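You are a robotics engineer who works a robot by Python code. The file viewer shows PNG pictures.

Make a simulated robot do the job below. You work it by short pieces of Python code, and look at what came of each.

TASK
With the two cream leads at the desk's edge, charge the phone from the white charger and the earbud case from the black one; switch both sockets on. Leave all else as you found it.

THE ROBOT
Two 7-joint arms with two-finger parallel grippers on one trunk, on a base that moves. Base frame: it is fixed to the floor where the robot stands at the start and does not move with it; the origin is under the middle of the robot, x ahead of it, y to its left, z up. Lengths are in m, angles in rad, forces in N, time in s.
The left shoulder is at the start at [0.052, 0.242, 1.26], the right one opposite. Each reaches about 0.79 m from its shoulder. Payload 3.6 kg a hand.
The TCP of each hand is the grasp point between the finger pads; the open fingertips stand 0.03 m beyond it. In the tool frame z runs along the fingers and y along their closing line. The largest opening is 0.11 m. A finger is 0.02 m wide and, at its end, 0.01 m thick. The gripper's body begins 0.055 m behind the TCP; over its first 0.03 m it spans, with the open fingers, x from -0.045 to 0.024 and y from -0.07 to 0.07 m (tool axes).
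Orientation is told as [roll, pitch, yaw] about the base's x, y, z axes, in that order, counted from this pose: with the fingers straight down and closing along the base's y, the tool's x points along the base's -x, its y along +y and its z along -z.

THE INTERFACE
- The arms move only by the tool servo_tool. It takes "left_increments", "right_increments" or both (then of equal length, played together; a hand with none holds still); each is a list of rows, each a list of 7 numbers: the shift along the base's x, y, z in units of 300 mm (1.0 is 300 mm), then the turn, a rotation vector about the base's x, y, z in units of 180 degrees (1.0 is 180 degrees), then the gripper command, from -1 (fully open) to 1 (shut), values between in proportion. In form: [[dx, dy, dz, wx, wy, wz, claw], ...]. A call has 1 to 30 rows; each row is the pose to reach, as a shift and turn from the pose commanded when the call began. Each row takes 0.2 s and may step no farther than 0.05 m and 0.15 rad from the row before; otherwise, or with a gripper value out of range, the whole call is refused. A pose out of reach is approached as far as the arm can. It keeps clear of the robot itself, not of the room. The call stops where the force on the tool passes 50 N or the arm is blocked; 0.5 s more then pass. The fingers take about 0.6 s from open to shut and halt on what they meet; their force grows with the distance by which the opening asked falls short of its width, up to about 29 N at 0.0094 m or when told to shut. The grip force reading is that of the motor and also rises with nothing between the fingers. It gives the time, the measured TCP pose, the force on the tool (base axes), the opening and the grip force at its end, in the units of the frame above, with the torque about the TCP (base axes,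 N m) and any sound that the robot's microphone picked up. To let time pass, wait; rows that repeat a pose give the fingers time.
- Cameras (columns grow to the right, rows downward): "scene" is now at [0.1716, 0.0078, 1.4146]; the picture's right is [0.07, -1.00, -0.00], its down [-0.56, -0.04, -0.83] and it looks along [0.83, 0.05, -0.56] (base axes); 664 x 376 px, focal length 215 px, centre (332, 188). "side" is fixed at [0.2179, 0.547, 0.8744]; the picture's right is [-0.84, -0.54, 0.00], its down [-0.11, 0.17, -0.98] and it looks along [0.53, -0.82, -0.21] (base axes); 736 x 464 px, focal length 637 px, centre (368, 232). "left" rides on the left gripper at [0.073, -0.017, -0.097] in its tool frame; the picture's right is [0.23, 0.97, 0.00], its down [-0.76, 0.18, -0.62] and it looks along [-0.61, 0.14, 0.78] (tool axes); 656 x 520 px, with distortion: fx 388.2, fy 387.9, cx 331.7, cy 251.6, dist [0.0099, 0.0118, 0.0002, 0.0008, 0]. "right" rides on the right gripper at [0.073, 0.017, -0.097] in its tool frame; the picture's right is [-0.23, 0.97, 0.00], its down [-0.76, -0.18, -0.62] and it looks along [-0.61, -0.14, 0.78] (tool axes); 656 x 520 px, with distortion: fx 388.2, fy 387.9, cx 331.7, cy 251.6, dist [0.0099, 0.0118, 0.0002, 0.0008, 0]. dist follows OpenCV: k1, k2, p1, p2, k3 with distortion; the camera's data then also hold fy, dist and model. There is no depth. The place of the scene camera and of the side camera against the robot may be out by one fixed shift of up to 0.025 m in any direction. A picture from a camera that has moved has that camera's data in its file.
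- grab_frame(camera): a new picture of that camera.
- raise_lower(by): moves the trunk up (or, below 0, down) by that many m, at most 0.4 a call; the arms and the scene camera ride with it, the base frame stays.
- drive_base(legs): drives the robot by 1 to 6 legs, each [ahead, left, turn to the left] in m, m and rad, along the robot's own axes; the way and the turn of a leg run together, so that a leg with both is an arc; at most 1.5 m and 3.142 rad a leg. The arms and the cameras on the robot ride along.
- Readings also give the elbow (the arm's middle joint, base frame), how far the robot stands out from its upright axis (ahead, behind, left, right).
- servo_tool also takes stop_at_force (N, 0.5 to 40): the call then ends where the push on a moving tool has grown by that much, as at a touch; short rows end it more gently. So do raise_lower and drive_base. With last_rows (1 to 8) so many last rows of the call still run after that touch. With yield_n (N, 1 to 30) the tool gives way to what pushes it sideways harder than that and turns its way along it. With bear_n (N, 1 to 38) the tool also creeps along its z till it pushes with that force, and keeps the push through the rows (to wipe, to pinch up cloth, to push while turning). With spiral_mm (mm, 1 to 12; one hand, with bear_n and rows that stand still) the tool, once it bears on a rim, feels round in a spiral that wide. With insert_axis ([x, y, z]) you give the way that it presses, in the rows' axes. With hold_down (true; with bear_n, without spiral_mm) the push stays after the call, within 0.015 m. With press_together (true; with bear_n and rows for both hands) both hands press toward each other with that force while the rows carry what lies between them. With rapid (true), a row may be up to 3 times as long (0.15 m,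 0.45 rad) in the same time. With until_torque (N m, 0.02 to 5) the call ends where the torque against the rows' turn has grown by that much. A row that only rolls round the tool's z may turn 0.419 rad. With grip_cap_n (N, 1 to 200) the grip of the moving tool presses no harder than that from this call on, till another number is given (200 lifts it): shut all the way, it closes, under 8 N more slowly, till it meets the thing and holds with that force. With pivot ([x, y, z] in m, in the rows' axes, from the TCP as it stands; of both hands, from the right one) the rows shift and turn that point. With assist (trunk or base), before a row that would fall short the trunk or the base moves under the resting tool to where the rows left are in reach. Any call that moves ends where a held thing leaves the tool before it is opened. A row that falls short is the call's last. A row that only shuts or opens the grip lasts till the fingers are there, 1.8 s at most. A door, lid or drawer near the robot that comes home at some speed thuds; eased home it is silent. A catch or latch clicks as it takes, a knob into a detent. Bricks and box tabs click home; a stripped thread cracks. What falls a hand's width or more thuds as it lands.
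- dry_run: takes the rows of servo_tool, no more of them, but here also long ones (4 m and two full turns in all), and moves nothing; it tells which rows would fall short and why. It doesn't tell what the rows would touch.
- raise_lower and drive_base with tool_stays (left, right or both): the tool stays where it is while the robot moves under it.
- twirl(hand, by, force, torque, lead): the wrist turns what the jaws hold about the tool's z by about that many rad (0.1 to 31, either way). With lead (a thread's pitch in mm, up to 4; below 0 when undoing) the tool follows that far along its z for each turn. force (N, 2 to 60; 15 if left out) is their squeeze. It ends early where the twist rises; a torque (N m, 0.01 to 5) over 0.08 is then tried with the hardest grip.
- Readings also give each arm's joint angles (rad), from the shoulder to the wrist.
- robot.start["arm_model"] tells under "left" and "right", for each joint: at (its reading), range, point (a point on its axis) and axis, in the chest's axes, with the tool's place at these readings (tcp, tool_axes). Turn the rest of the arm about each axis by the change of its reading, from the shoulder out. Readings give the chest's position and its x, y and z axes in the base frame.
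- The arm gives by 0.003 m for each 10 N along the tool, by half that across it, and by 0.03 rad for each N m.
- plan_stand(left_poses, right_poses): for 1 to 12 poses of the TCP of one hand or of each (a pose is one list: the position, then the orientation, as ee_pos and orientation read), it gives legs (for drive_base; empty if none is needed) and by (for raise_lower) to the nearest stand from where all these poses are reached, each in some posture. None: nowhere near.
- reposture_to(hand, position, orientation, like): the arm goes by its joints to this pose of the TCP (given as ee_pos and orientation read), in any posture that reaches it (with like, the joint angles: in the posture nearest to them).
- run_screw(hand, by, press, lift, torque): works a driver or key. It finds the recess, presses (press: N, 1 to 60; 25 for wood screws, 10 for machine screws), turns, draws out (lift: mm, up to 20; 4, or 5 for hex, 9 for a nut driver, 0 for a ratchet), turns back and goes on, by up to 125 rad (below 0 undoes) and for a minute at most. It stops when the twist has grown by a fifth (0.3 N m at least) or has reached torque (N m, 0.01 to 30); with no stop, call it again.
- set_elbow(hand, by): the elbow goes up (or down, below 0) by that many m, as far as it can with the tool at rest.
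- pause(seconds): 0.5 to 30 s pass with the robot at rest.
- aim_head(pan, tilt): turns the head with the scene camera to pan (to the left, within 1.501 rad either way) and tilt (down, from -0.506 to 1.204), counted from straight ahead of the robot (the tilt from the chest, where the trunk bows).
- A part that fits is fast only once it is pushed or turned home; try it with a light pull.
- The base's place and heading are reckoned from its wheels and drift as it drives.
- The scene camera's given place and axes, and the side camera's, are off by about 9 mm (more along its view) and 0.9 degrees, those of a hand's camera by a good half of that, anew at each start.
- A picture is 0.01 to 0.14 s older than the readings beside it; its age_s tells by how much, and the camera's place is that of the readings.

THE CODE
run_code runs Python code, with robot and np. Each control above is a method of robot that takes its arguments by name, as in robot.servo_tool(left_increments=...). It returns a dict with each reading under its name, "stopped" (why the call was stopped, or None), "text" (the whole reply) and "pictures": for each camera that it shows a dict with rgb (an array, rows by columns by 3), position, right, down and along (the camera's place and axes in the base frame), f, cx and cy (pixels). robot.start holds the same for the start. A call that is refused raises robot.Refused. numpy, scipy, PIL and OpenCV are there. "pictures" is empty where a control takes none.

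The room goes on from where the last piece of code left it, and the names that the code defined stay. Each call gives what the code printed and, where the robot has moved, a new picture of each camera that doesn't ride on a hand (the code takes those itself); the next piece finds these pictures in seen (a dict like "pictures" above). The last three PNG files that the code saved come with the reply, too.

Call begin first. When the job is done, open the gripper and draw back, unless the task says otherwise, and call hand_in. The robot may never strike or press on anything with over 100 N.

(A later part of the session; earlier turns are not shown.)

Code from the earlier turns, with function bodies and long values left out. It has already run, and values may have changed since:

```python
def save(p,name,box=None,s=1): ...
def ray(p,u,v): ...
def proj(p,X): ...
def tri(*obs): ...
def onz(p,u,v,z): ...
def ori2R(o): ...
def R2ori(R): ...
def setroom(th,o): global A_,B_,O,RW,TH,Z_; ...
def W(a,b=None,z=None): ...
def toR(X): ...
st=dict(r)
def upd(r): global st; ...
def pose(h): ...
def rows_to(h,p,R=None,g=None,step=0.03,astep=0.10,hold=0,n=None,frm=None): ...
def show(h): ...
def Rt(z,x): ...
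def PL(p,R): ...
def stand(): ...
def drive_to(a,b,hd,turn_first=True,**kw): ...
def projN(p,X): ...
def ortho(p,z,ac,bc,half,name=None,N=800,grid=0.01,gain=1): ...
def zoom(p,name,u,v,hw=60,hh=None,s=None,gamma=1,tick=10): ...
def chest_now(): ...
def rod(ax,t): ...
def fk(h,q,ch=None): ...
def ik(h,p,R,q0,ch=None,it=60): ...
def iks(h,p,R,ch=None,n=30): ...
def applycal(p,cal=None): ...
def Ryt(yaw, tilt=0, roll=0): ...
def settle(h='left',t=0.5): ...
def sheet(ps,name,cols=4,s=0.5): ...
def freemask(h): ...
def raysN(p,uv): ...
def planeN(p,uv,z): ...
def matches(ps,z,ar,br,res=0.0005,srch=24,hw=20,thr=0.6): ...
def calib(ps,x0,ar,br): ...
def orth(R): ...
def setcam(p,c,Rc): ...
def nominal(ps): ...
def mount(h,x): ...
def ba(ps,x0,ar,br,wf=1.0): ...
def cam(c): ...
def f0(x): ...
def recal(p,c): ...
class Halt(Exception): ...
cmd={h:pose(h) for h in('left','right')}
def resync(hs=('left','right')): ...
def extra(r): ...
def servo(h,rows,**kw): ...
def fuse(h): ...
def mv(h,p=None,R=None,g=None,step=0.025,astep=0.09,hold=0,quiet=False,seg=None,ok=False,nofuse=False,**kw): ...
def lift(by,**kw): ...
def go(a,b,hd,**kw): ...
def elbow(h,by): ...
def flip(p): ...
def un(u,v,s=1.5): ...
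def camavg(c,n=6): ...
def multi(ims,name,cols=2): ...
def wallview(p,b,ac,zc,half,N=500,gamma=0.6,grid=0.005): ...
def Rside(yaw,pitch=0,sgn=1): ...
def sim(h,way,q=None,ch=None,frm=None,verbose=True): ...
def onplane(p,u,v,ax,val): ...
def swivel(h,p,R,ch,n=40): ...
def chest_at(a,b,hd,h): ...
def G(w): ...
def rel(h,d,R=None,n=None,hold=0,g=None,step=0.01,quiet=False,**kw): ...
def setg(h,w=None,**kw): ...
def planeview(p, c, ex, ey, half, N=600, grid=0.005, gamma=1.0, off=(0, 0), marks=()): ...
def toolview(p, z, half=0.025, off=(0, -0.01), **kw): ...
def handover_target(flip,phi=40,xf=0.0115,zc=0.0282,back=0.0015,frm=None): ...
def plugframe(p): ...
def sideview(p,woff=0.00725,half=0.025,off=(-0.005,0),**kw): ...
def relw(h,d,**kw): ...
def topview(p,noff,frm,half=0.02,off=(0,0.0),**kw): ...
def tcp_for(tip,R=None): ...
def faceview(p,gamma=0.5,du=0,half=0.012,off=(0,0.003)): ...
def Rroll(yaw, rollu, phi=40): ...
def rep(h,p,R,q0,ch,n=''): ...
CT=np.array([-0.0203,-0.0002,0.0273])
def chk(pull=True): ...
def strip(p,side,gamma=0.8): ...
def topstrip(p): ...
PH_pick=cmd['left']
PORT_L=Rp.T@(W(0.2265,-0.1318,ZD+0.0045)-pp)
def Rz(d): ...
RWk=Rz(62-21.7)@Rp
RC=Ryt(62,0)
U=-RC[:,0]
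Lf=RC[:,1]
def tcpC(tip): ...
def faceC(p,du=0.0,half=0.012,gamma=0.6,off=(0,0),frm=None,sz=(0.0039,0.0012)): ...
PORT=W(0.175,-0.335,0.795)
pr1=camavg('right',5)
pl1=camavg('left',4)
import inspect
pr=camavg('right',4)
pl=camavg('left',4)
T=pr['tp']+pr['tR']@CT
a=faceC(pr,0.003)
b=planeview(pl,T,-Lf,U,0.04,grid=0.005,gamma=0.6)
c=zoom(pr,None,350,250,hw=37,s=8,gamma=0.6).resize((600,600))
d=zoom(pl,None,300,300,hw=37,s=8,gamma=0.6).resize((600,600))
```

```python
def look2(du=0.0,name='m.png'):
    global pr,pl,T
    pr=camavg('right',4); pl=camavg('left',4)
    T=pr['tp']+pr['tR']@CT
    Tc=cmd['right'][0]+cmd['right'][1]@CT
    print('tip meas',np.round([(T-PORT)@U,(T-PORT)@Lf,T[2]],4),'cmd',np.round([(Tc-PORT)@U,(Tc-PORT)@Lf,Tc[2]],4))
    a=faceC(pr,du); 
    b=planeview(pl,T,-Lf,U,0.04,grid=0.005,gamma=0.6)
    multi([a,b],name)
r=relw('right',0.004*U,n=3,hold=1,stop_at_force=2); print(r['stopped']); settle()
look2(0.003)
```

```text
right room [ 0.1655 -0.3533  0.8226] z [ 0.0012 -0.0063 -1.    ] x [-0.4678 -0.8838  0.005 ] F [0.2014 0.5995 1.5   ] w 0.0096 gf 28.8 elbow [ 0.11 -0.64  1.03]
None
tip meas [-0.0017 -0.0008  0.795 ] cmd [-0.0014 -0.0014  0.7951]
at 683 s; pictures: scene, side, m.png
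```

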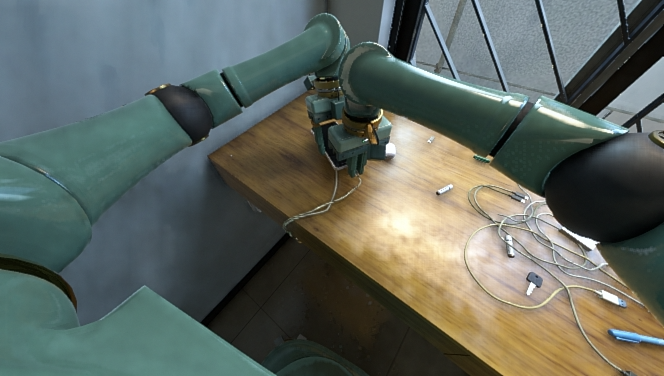

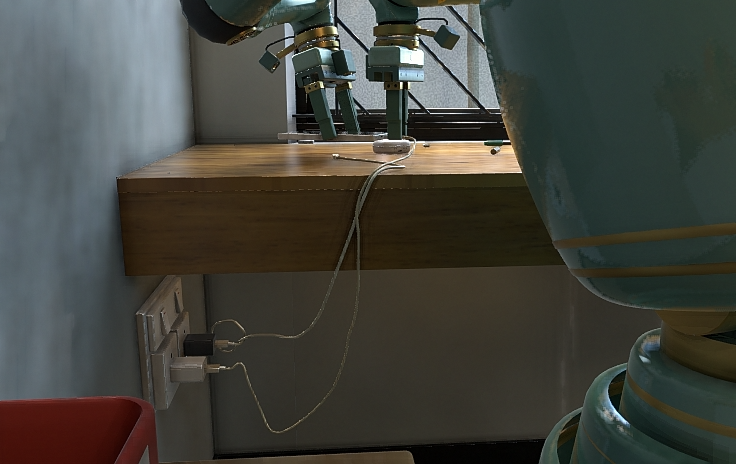

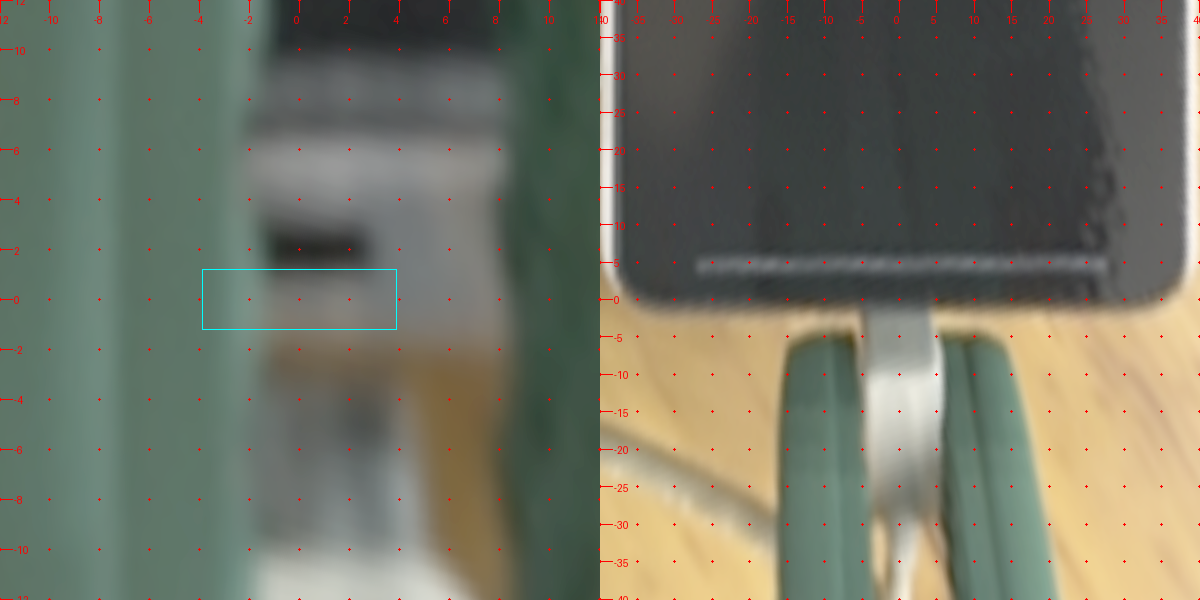

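```python
r=relw('right',0.0008*Lf+0.003*U,n=3,hold=1,stop_at_force=2); print(r['stopped']); settle()
look2(0.001)
```

```text
right room [ 0.1653 -0.3502  0.8231] z [ 0.0021 -0.0045 -1.    ] x [-0.4651 -0.8852  0.003 ] F [0.7801 0.0382 0.    ] w 0.0096 gf 29.0 elbow [ 0.1  -0.63  1.03]
None
tip meas [0.0024 0.0006 0.7952] cmd [ 0.0016 -0.0006  0.7951]
at 684 s; pictures: scene, side, m.png
```

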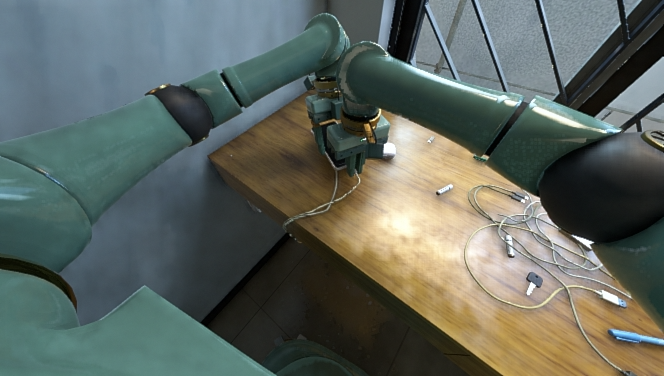

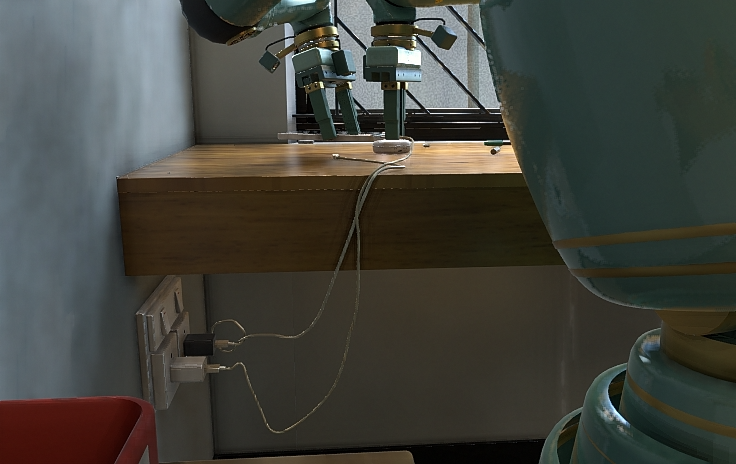

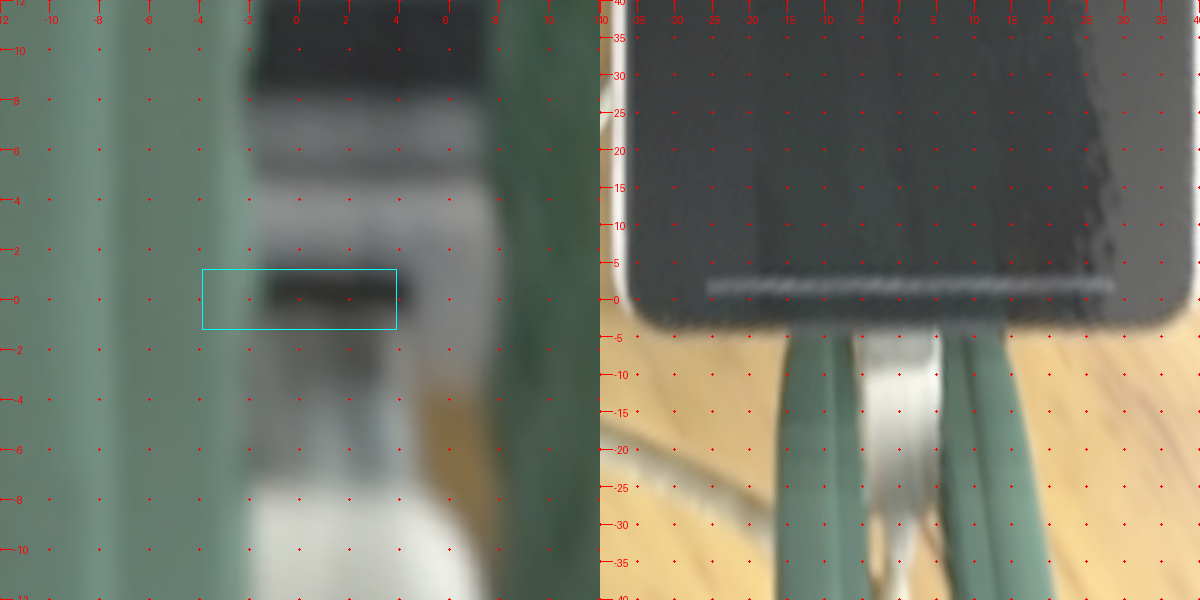

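```python
def FF():
    for h in ['left','right']:
        F=np.array(st[h+'_force']) if h+'_force' in st else None
        print(h, None if F is None else np.round([F@U,F@Lf,F[2]],2))
print([k for k in st.keys()])
r=relw('right',-0.0003*Lf+0.002*U,n=3,hold=2,stop_at_force=2.5); print(r['stopped']); r=settle(); print(r['text'])
look2(0.0)
```

```text
['stopped', 'text', 'clock', 'left_ee_pos', 'left_orientation', 'left_wrist_force', 'left_mean force', 'left_wrist_torque', 'left_width', 'left_finger_force', 'left_joint angles', 'left_elbow', 'right_ee_pos', 'right_orientation', 'right_wrist_force', 'right_mean force', 'right_wrist_torque', 'right_width', 'right_finger_force', 'right_joint angles', 'right_elbow', 'trunk travel left (down, up)', 'robot x, y, heading', 'stands out', 'chest position', 'chest axes', 'head pan, tilt', 'stops so far', 'pictures']
right room [ 0.1673 -0.3509  0.8217] z [ 0.0021 -0.0045 -1.    ] x [-0.4651 -0.8852  0.003 ] F [-1.4005 -0.1968 -0.2   ] w 0.0096 gf 29.1 elbow [ 0.1  -0.63  1.03]
None
clock: 686.0
left_ee_pos: [0.7997, -0.2792, 0.8228]
left_orientation: [-0.004, -0.281, -2.984]
left_wrist_force: [2.3, -0.1, -1.2]
left_mean force: [0.83, 0.2, -2.05]
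left_wrist_torque: [0.03, 0.02, 0.05]
left_width: 0.0765
left_finger_force: 29.5
left_joint angles: [1.415, 0.555, -1.018, 1.318, 2.217, -2.234, -0.794]
left_elbow: [0.7592, -0.0026, 0.9616]
right_ee_pos: [0.7053, -0.2948, 0.8217]
right_orientation: [-0.004, 0.003, 0.162]
right_wrist_force: [-1.2, 0.4, 0.6]
right_mean force: [-0.7, 0.0, -0.06]
right_wrist_torque: [-0.01, 0.04, -0.02]
right_width: 0.0096
right_finger_force: 29.4
right_joint angles: [1.712, -0.262, -1.557, 0.981, 2.03, -1.874, 0.963]
right_elbow: [0.4432, -0.4098, 1.0265]
trunk travel left (down, up): [-0.183, 0.58]
robot x, y, heading: [0.2246, -0.0456, -0.717]
stands out: [0.676, 0.309, 0.463, 0.307]
chest position: [0.2969, -0.1085, 1.0699]
chest axes: [[0.7261, -0.6315, -0.2721], [0.6562, 0.7546, -0.0002], [0.2055, -0.1784, 0.9623]]
head pan, tilt: [0.449, 0.948]
stops so far: 1
tip meas [ 0.0026 -0.0009  0.7952] cmd [ 0.0036 -0.0009  0.7951]
at 686 s; pictures: scene, side, m.png
```

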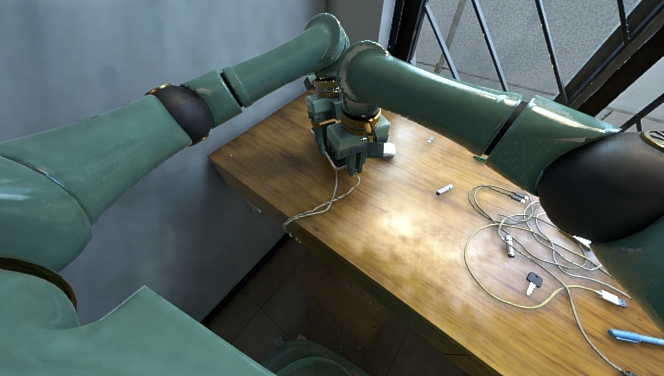

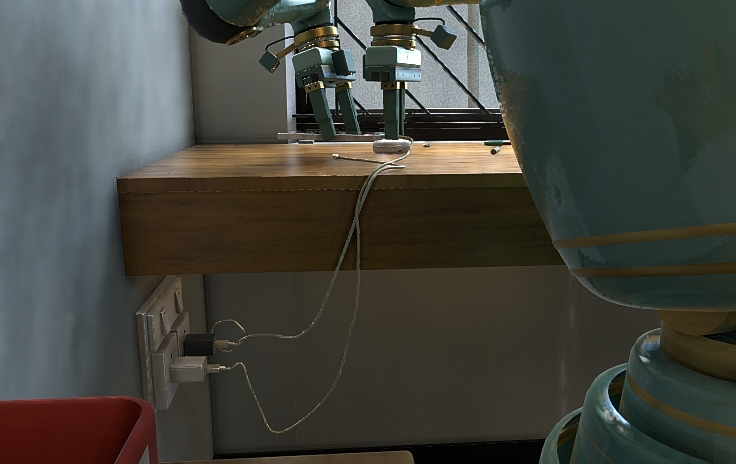

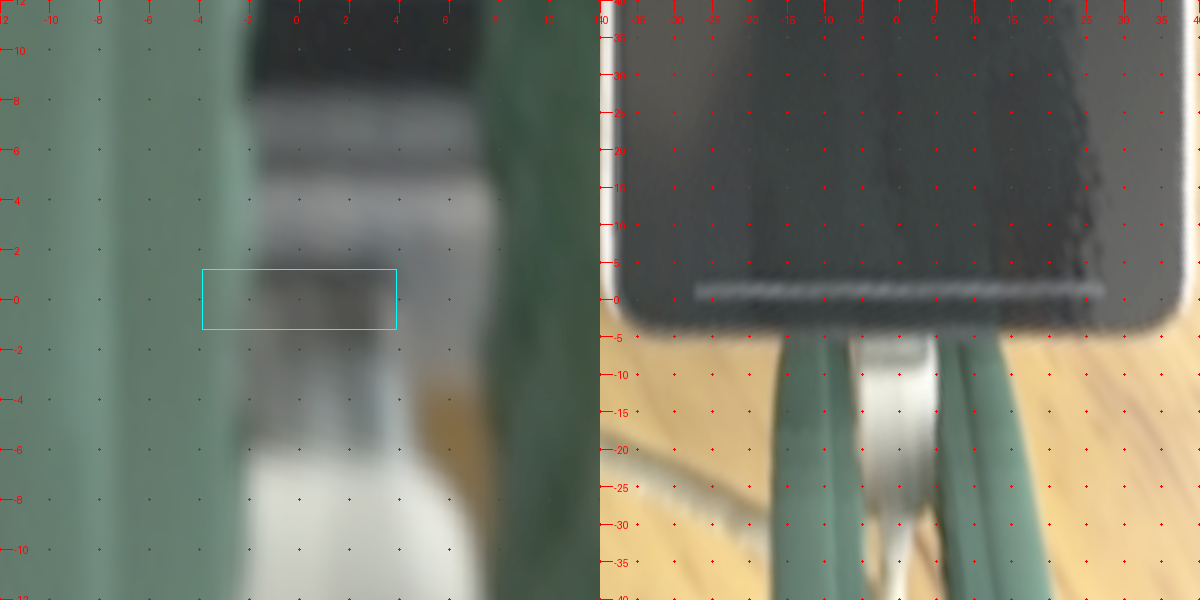

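```python
def FF():
    for h in ['left','right']:
        F=np.array(st[h+'_mean force']); print(h,'F(U,Lf,z)',np.round([F@U,F@Lf,F[2]],2),'tq',st[h+'_wrist_torque'],end=' | ')
    print()
def heard(r):
    for l in r['text'].split('\n'):
        if 'heard' in l or 'sound' in l: print('>>',l)
r=relw('right',0.003*U,n=4,hold=2,stop_at_force=7); print(r['stopped']); heard(r); r=settle(); heard(r); FF()
look2(-0.002)
```

```text
right room [ 0.1689 -0.3464  0.8224] z [-0.0011 -0.0085 -1.    ] x [-0.4678 -0.8838  0.008 ] F [-3.8077 -3.3914  1.    ] w 0.0096 gf 28.7 elbow [ 0.1  -0.63  1.03]
None
left F(U,Lf,z) [ 4.72 -0.67 -2.14] tq [0.02, -0.11, 0.05] | right F(U,Lf,z) [-4.73  0.38  0.08] tq [0.01, 0.11, 0.0] | 
tip meas [ 0.0068 -0.0009  0.7952] cmd [ 0.0066 -0.0009  0.7951]
at 688 s; pictures: scene, side, m.png
```

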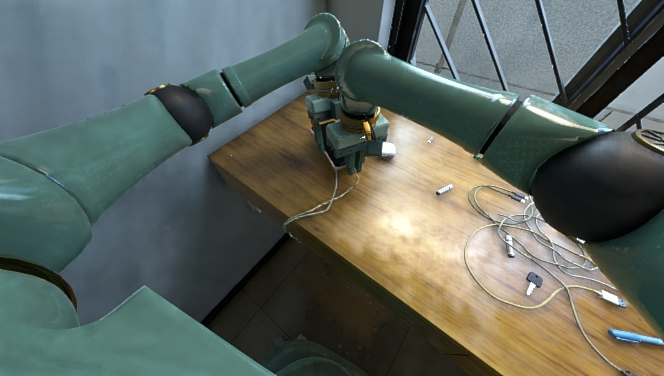

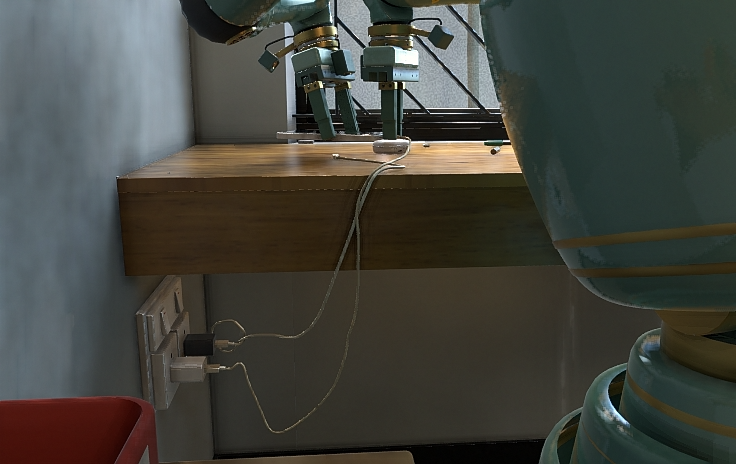

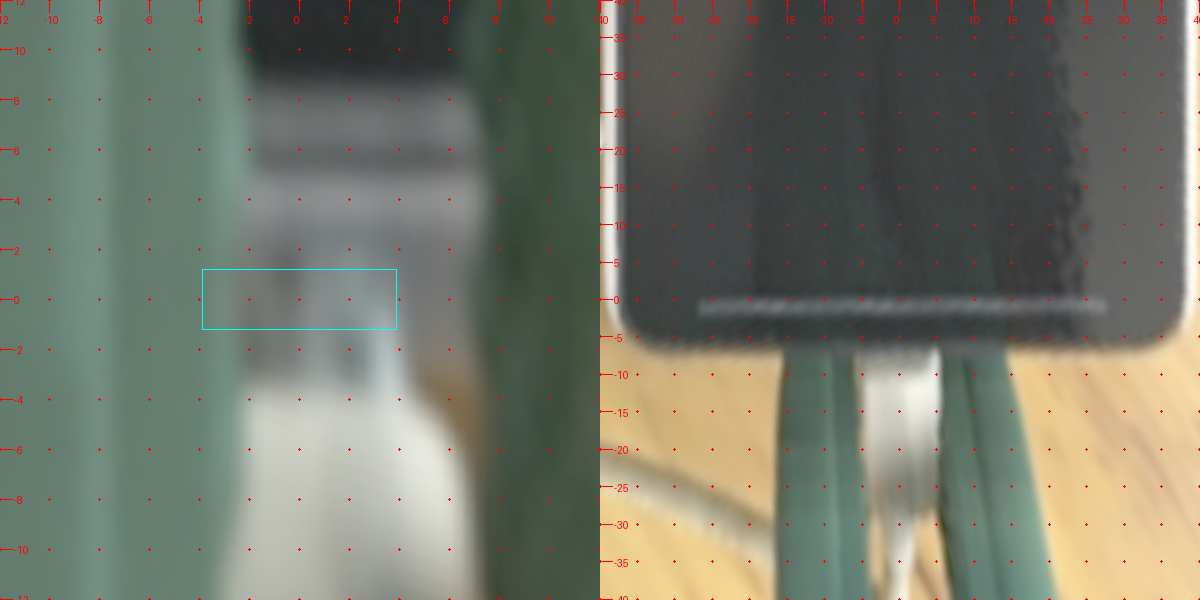

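```python
r=relw('right',0.003*U,n=4,hold=2,stop_at_force=10); print(r['stopped']); heard(r); r=settle(); heard(r); FF()
look2(-0.0045)
```

```text
right room [ 0.1696 -0.3457  0.8221] z [-0.002  -0.0125 -0.9999] x [-0.4651 -0.8852  0.012 ] F [-3.4163 -7.1923 -0.2   ] w 0.0096 gf 28.9 elbow [ 0.1  -0.62  1.03]
None
left F(U,Lf,z) [ 7.62 -0.97 -2.37] tq [0.0, -0.2, 0.05] | right F(U,Lf,z) [-7.55  0.7   0.25] tq [-0.01, 0.2, 0.01] | 
tip meas [ 0.008  -0.0008  0.7947] cmd [ 0.0096 -0.0009  0.7951]
at 690 s; pictures: scene, side, m.png
```

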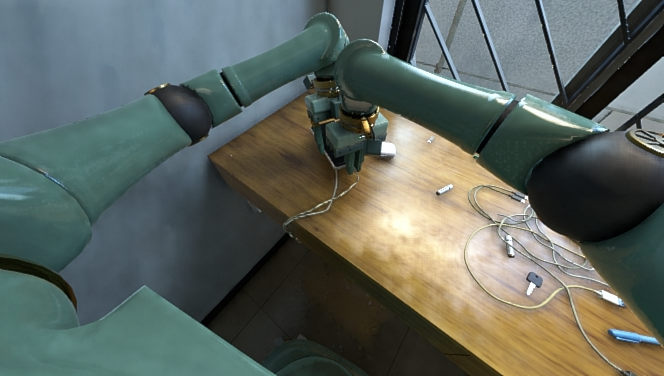

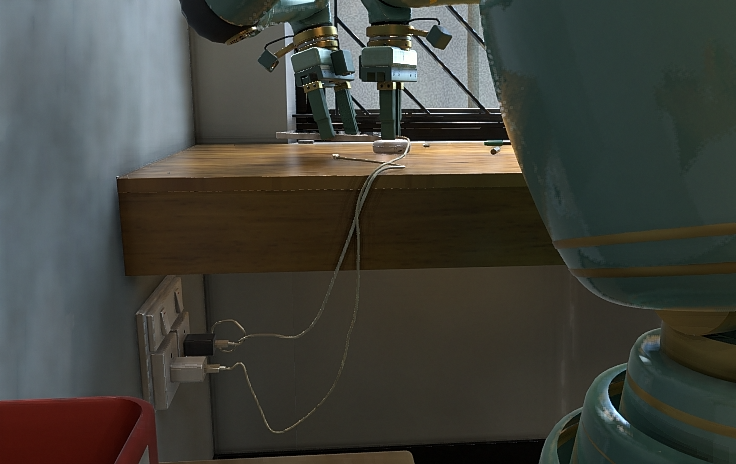

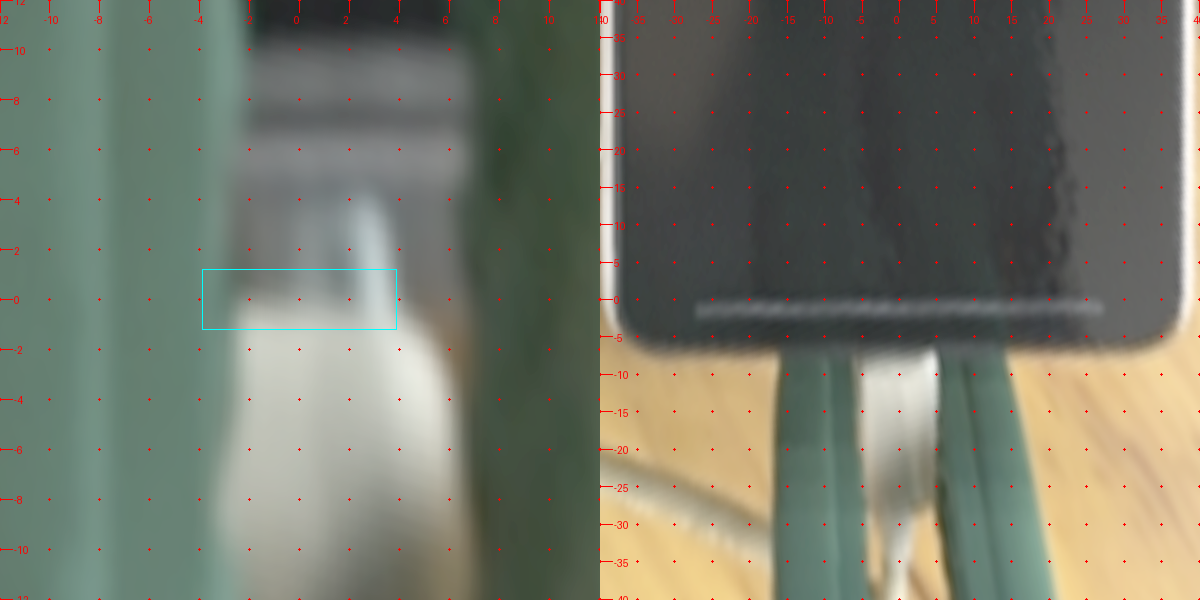

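```python
r=relw('right',0.003*U,n=4,hold=2,stop_at_force=10); print(r['stopped']); heard(r); r=settle(); heard(r); FF()
look2(-0.005)
```

```text
right room [ 0.171  -0.3421  0.8218] z [-0.0016 -0.0138 -0.9999] x [-0.4651 -0.8852  0.013 ] F [-5.2611 -9.3081 -0.3   ] w 0.0096 gf 29.4 elbow [ 0.09 -0.62  1.02]
None
left F(U,Lf,z) [10.21  0.07 -2.39] tq [0.05, -0.25, -0.02] | right F(U,Lf,z) [-10.21   0.41  -0.04] tq [-0.03, 0.29, 0.03] | 
tip meas [ 0.0114 -0.0009  0.7941] cmd [ 0.0126 -0.0009  0.7951]
at 692 s; pictures: scene, side, m.png
```

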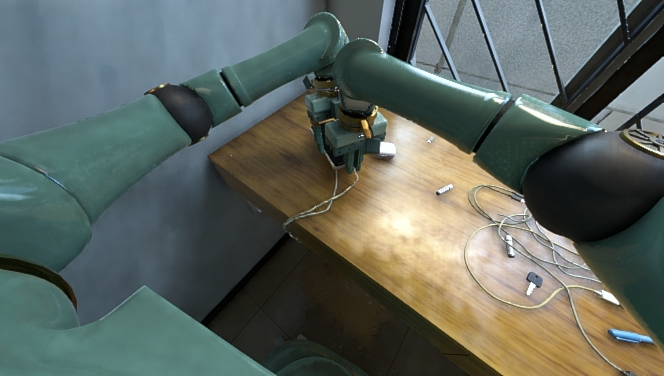

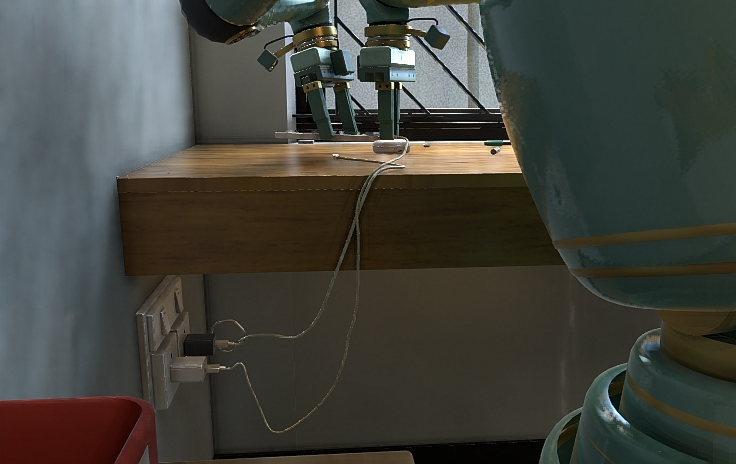

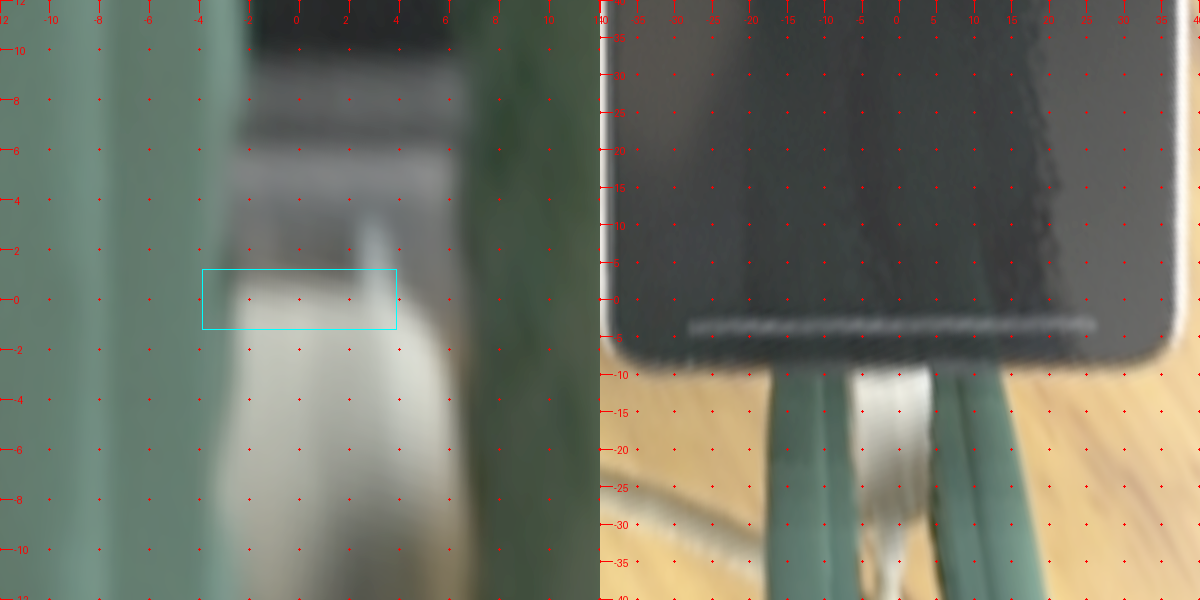

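```python
r=relw('right',0.003*U,n=4,hold=2,stop_at_force=10); print(r['stopped']); heard(r); r=settle(); heard(r); FF()
look2(-0.006)
```

```text
>> heard: snap
right room [ 0.1729 -0.3398  0.8218] z [-0.0034 -0.0129 -0.9999] x [-0.4651 -0.8852  0.013 ] F [-6.0795 -8.5662  0.6   ] w 0.0096 gf 28.9 elbow [ 0.09 -0.62  1.03]
None
>> heard: snap
left F(U,Lf,z) [10.23 -1.04 -1.84] tq [0.02, -0.29, 0.07] | right F(U,Lf,z) [-10.51   0.95   0.1 ] tq [-0.02, 0.3, 0.01] | 
tip meas [ 0.0148 -0.0007  0.7938] cmd [ 0.0156 -0.0009  0.7951]
at 694 s; pictures: scene, side, m.png
```

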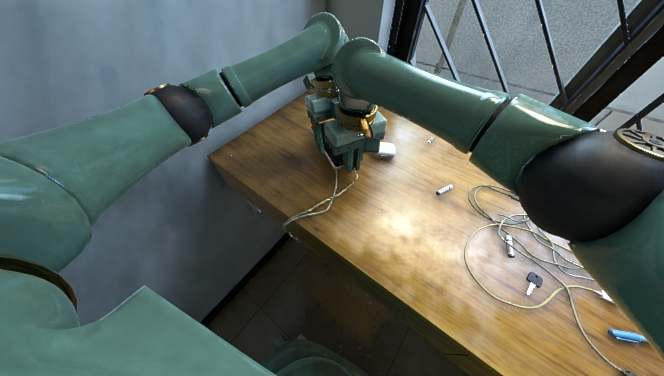

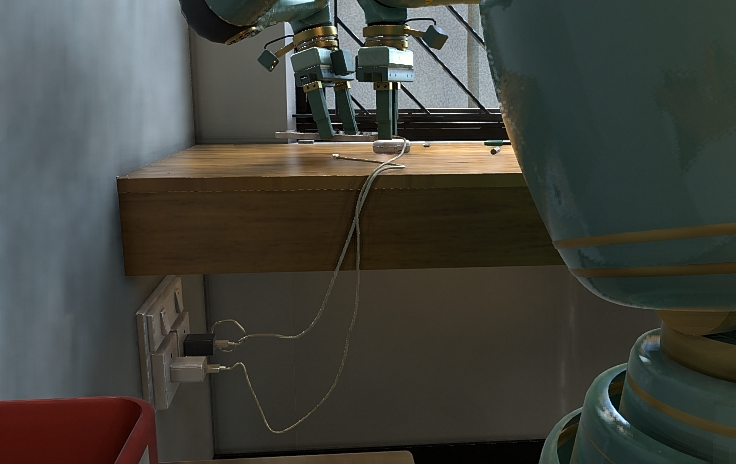

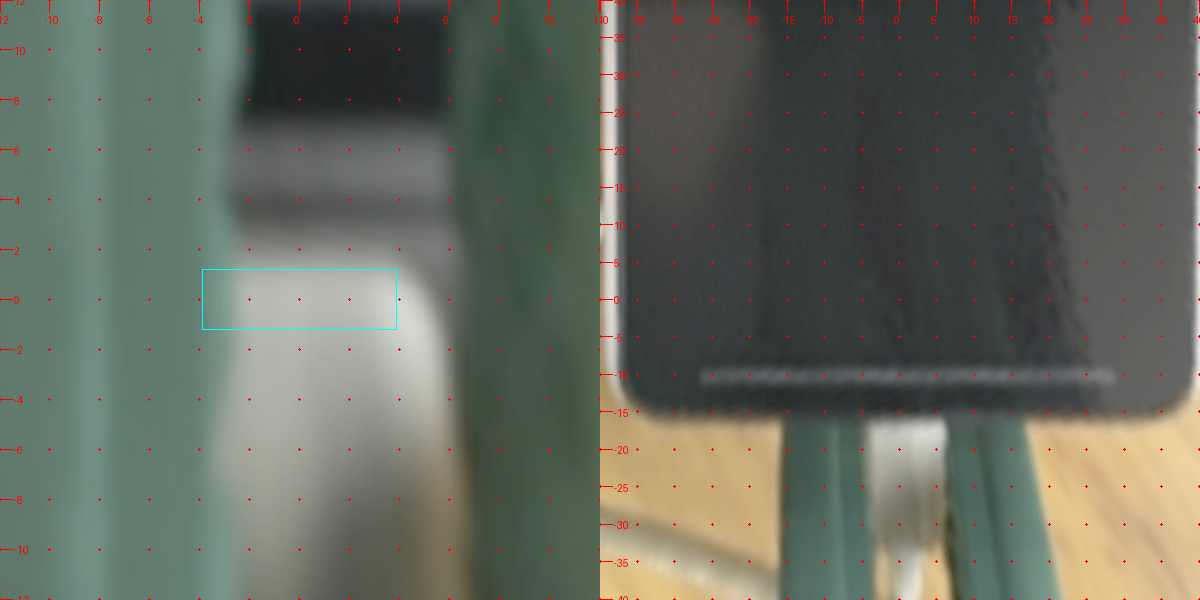

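```python
r=relw('right',-0.004*U,n=4,hold=2); r=settle(); heard(r); FF()
r=relw('right',-0.001*U,n=2,hold=2); r=settle(); heard(r); FF()
look2(-0.006)
```

```text
right room [ 0.1714 -0.3419  0.8224] z [ 0.002 -0.009 -1.   ] x [-0.466  -0.8848  0.007 ] F [-2.2082 -3.595  -0.7   ] w 0.0096 gf 28.5 elbow [ 0.1  -0.62  1.02]
left F(U,Lf,z) [ 4.4   0.54 -2.01] tq [0.04, -0.09, -0.02] | right F(U,Lf,z) [-4.33 -0.28 -0.07] tq [-0.02, 0.07, -0.04] | 
right room [ 0.1707 -0.3431  0.821 ] z [ 0.0016 -0.0076 -1.    ] x [-0.4669 -0.8843  0.006 ] F [-1.1446 -2.0174  0.3   ] w 0.0096 gf 28.7 elbow [ 0.1  -0.62  1.02]
left F(U,Lf,z) [ 2.88  0.46 -1.72] tq [-0.01, -0.03, 0.03] | right F(U,Lf,z) [-3.   -0.34  0.14] tq [0.01, 0.09, 0.0] | 
tip meas [ 0.0105 -0.0009  0.7946] cmd [ 0.0106 -0.0009  0.7951]
at 697 s; pictures: scene, side, m.png
```

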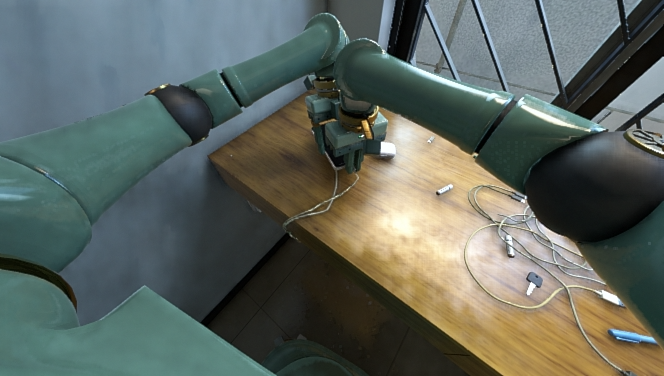

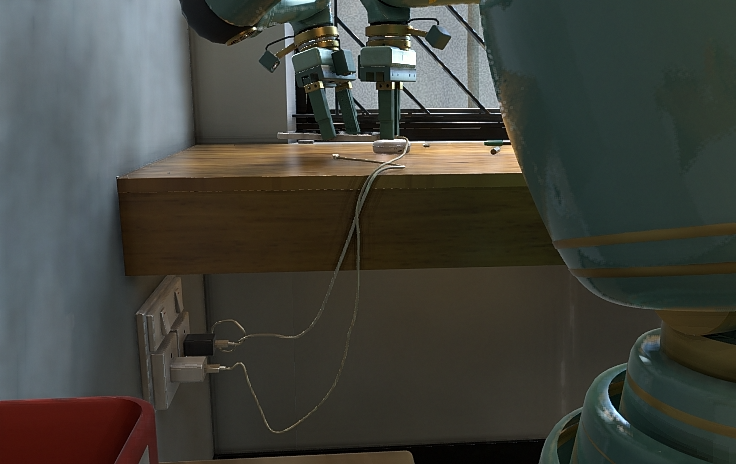

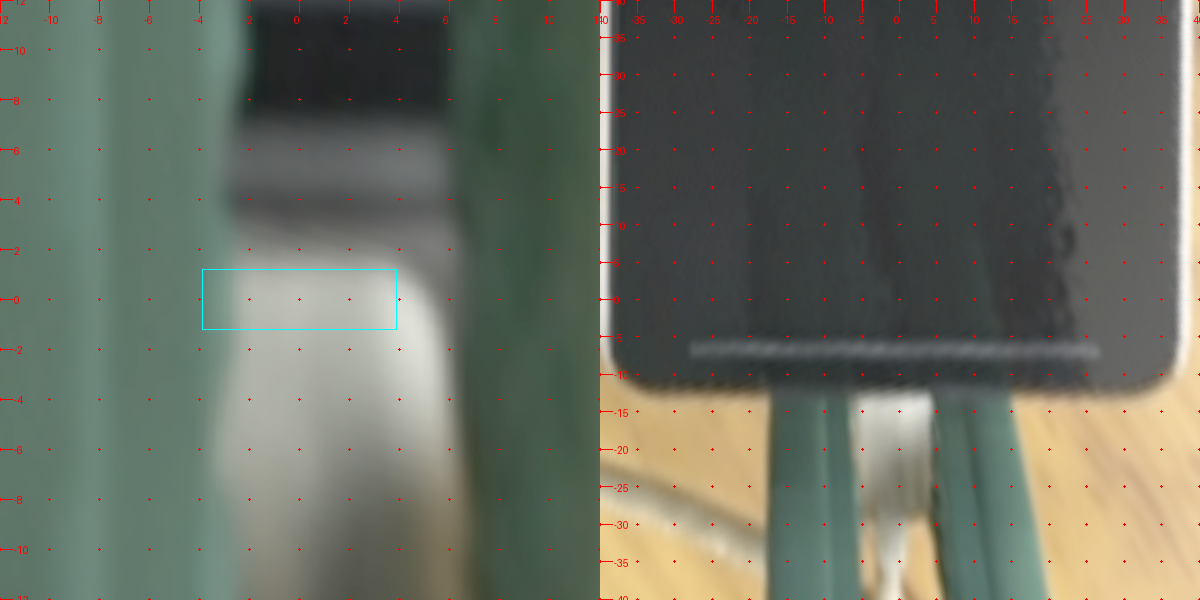

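```python
r=relw('right',-0.0034*U,n=3,hold=2); r=settle(); heard(r); FF()
r=relw('right',0.0012*U,n=2,hold=2); r=settle(); heard(r); FF()
r=setg('right',0.022); heard(r); settle(); FF()
pr=camavg('right',3); zoom(pr,'z.png',345,230,hw=70,gamma=0.7)
```

```text
right room [ 0.1702 -0.3451  0.822 ] z [ 0.0054 -0.0006 -1.    ] x [-0.466  -0.8848 -0.002 ] F [ 0.2649  2.1794 -0.3   ] w 0.0096 gf 28.9 elbow [ 0.1  -0.63  1.03]
left F(U,Lf,z) [-2.   -0.34 -2.59] tq [-0.04, 0.03, 0.04] | right F(U,Lf,z) [2.66 0.45 0.19] tq [0.01, -0.08, -0.03] | 
right room [ 0.1693 -0.3451  0.8229] z [ 0.0044 -0.0023 -1.    ] x [-0.466  -0.8848  0.    ] F [ 1.2858  2.5371 -0.2   ] w 0.0096 gf 29.0 elbow [ 0.1  -0.62  1.03]
left F(U,Lf,z) [-2.12  1.11 -1.72] tq [-0.01, 0.08, -0.06] | right F(U,Lf,z) [ 2.62 -0.88 -0.09] tq [-0.02, -0.06, -0.02] | 
right room [ 0.1693 -0.3453  0.8232] z [ 0.0044 -0.0023 -1.    ] x [-0.466  -0.8848  0.    ] F [ 0.5984 -0.7014  0.2   ] w 0.0216 gf 0.0 elbow [ 0.1  -0.62  1.03]
left F(U,Lf,z) [-0.07 -0.17 -2.35] tq [-0.01, 0.04, -0.02] | right F(U,Lf,z) [ 0.09 -0.62 -0.07] tq [0.01, 0.03, 0.01] |
at 701 s; pictures: scene, side, z.png
```

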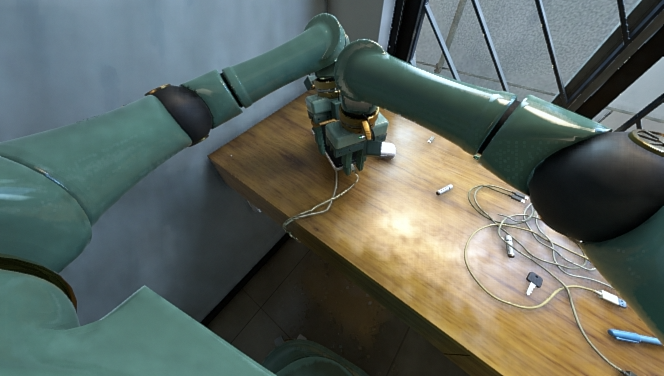

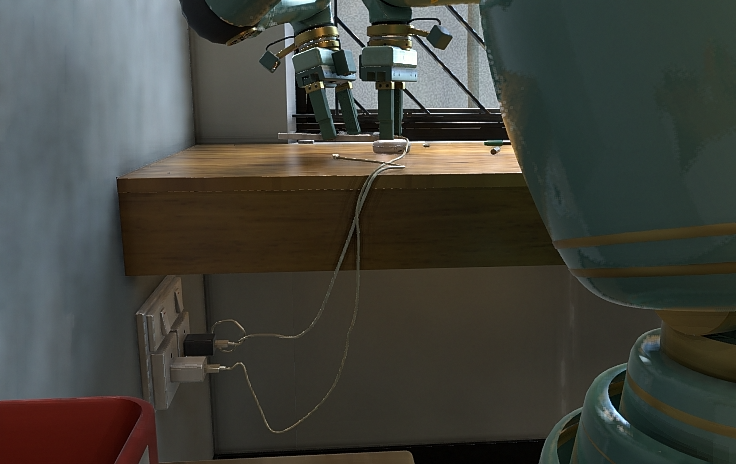

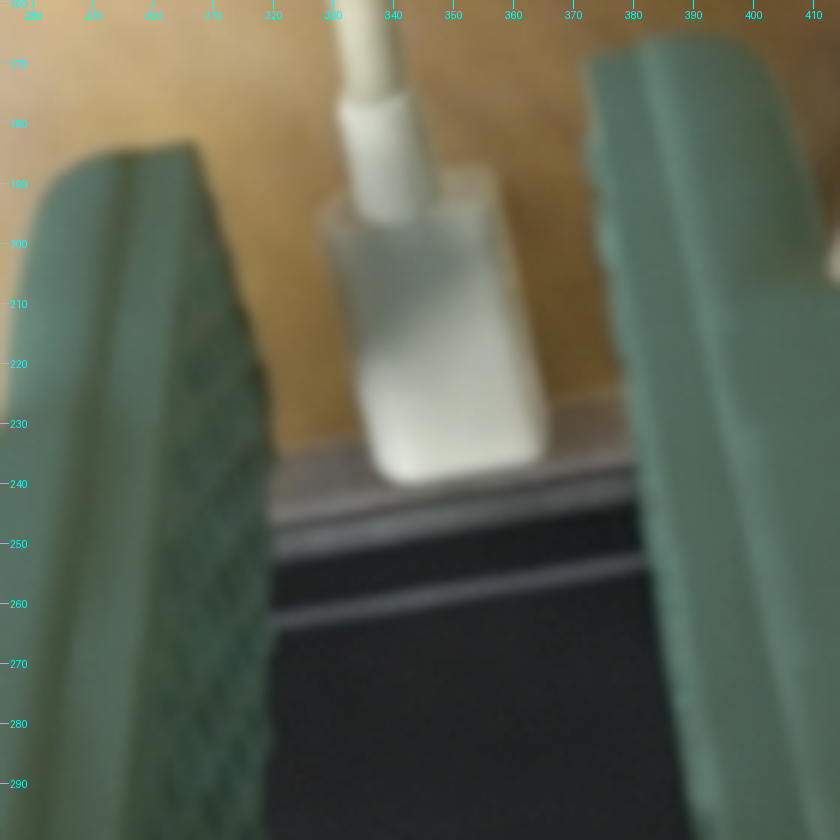

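```python
relw('right',-0.012*U+np.array([0,0,0.03]),hold=0,stop_at_force=5)
relw('right',-0.03*U+np.array([0,0,0.03]),hold=0)
settle()
pr=camavg('right',3); save(pr,'r.png')
print(toR(PH_pick[0]))
```

```text
right room [ 0.1639 -0.3558  0.8532] z [ 0.0044 -0.0023 -1.    ] x [-0.466  -0.8848  0.    ] F [-0.36    0.0208 -0.3   ] w 0.0216 gf 0.0 elbow [ 0.11 -0.64  1.04]
right room [ 0.1478 -0.3822  0.8831] z [ 0.0044 -0.0023 -1.    ] x [-0.466  -0.8848  0.    ] F [-1.0613 -0.5776 -0.2   ] w 0.0216 gf 0.0 elbow [ 0.13 -0.67  1.07]
[ 0.2974 -0.1029  0.7917]
at 705 s; pictures: scene, side, r.png
```

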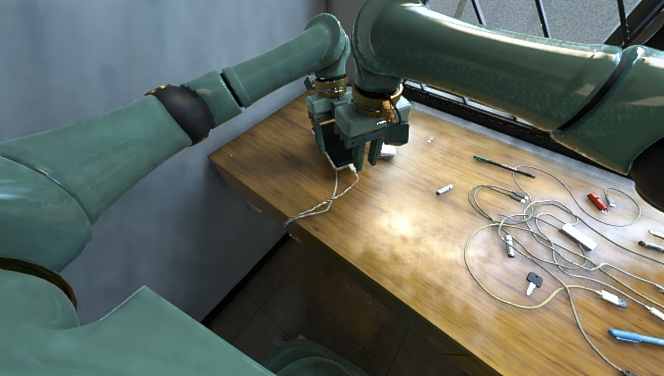

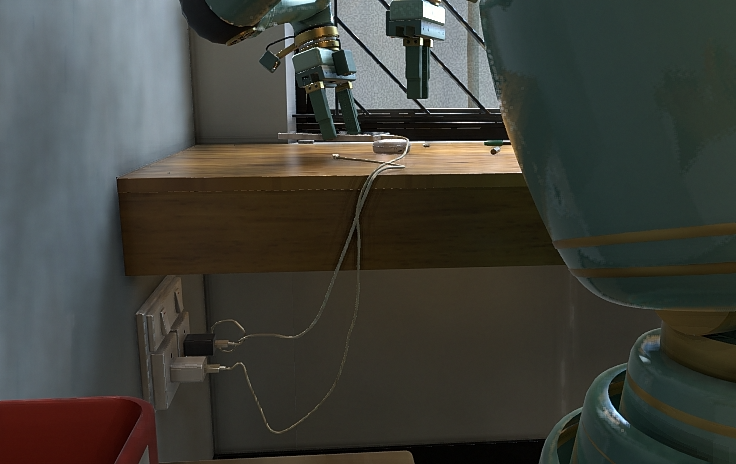

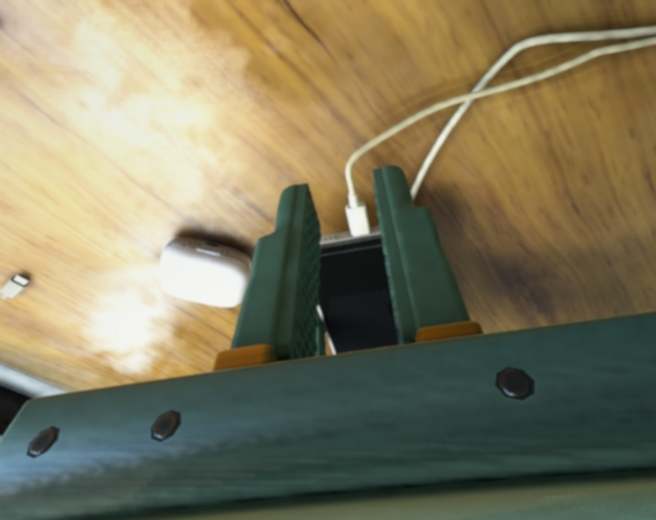

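```python
mv('right',W(0.09,-0.46,0.90),Ryt(55,0))
print(stand(), st['trunk travel left (down, up)'])
Rp=PH_pick[1]
pm=W(0.215,-0.135,0.825)
sim('left',[(W(0.21,-0.2,0.825),Ryt(-138,16)),(pm,Rp)])
print(robot.dry_run(left_increments=rows_to('left',pm,Rp,n=8,frm=cmd['left']))['text'][:600])
```

```text
right room [ 0.0873 -0.4593  0.8995] z [ 0.0038 -0.0015 -1.    ] x [-0.576  -0.8175 -0.001 ] F [ 0.2419  0.8195 -0.6   ] w 0.0216 gf 0.1 elbow [ 0.15 -0.74  1.1 ]
(array([-0.3211, -0.585 ]), np.float64(11.918926089119974)) [-0.183, 0.58]
err 0.0 q [ 1.44  0.57 -0.98  1.15  2.28 -2.44 -1.19] sh [-0.26 -0.32  1.06] el [-0.04 -0.13  0.97] wr [ 0.25 -0.17  1.01]
err 0.0001 q [ 1.47  0.52 -0.89  0.9   2.2  -2.62 -1.64] sh [-0.26 -0.32  1.06] el [-0.02 -0.14  0.98] wr [ 0.26 -0.12  1.01]
every row is in reach
at 706 s; pictures: scene, side
```

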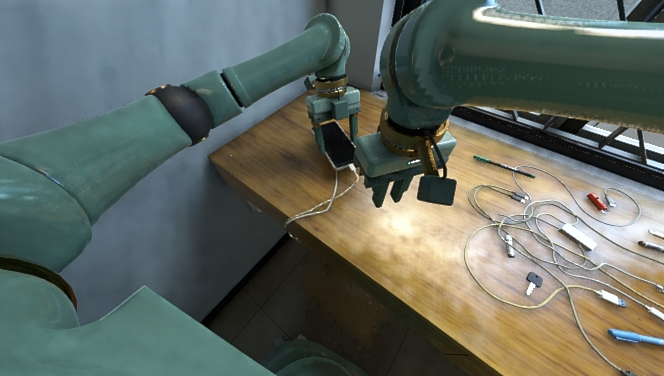

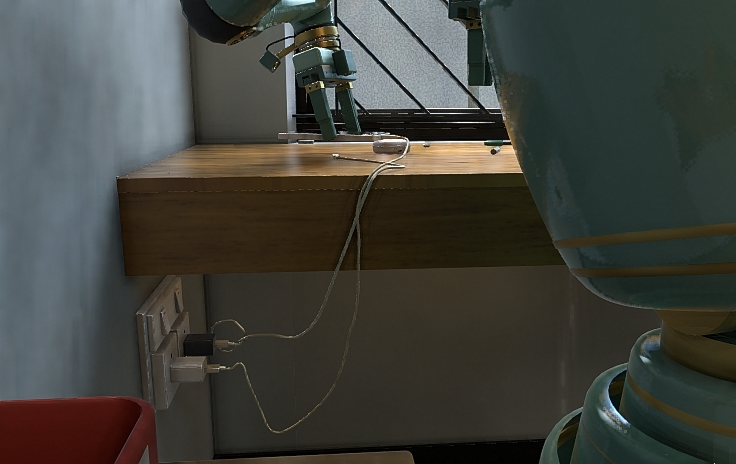

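```python
mv('left',W(0.21,-0.2,0.825),Ryt(-138,16),step=0.012,astep=0.05)
mv('left',pm,Rp,step=0.012,astep=0.05); r=settle(); print(st['left_mean force'])
pr=camavg('right',3); save(pr,'r.png')
```

```text
left room [ 0.209  -0.1998  0.8265] z [-0.2073 -0.1885 -0.9599] x [ 0.7125  0.6433 -0.2802] F [-0.3796  0.1609 -2.1   ] w 0.0765 gf 28.7 elbow [-0.04 -0.13  0.97]
left room [ 0.2145 -0.1349  0.8252] z [-0.2562 -0.1011 -0.9613] x [ 0.8954  0.3498 -0.2754] F [-0.1575  1.1204 -1.9   ] w 0.0765 gf 29.1 elbow [-0.03 -0.13  0.98]
[-0.04, 0.36, -2.2]
at 714 s; pictures: scene, side, r.png
```

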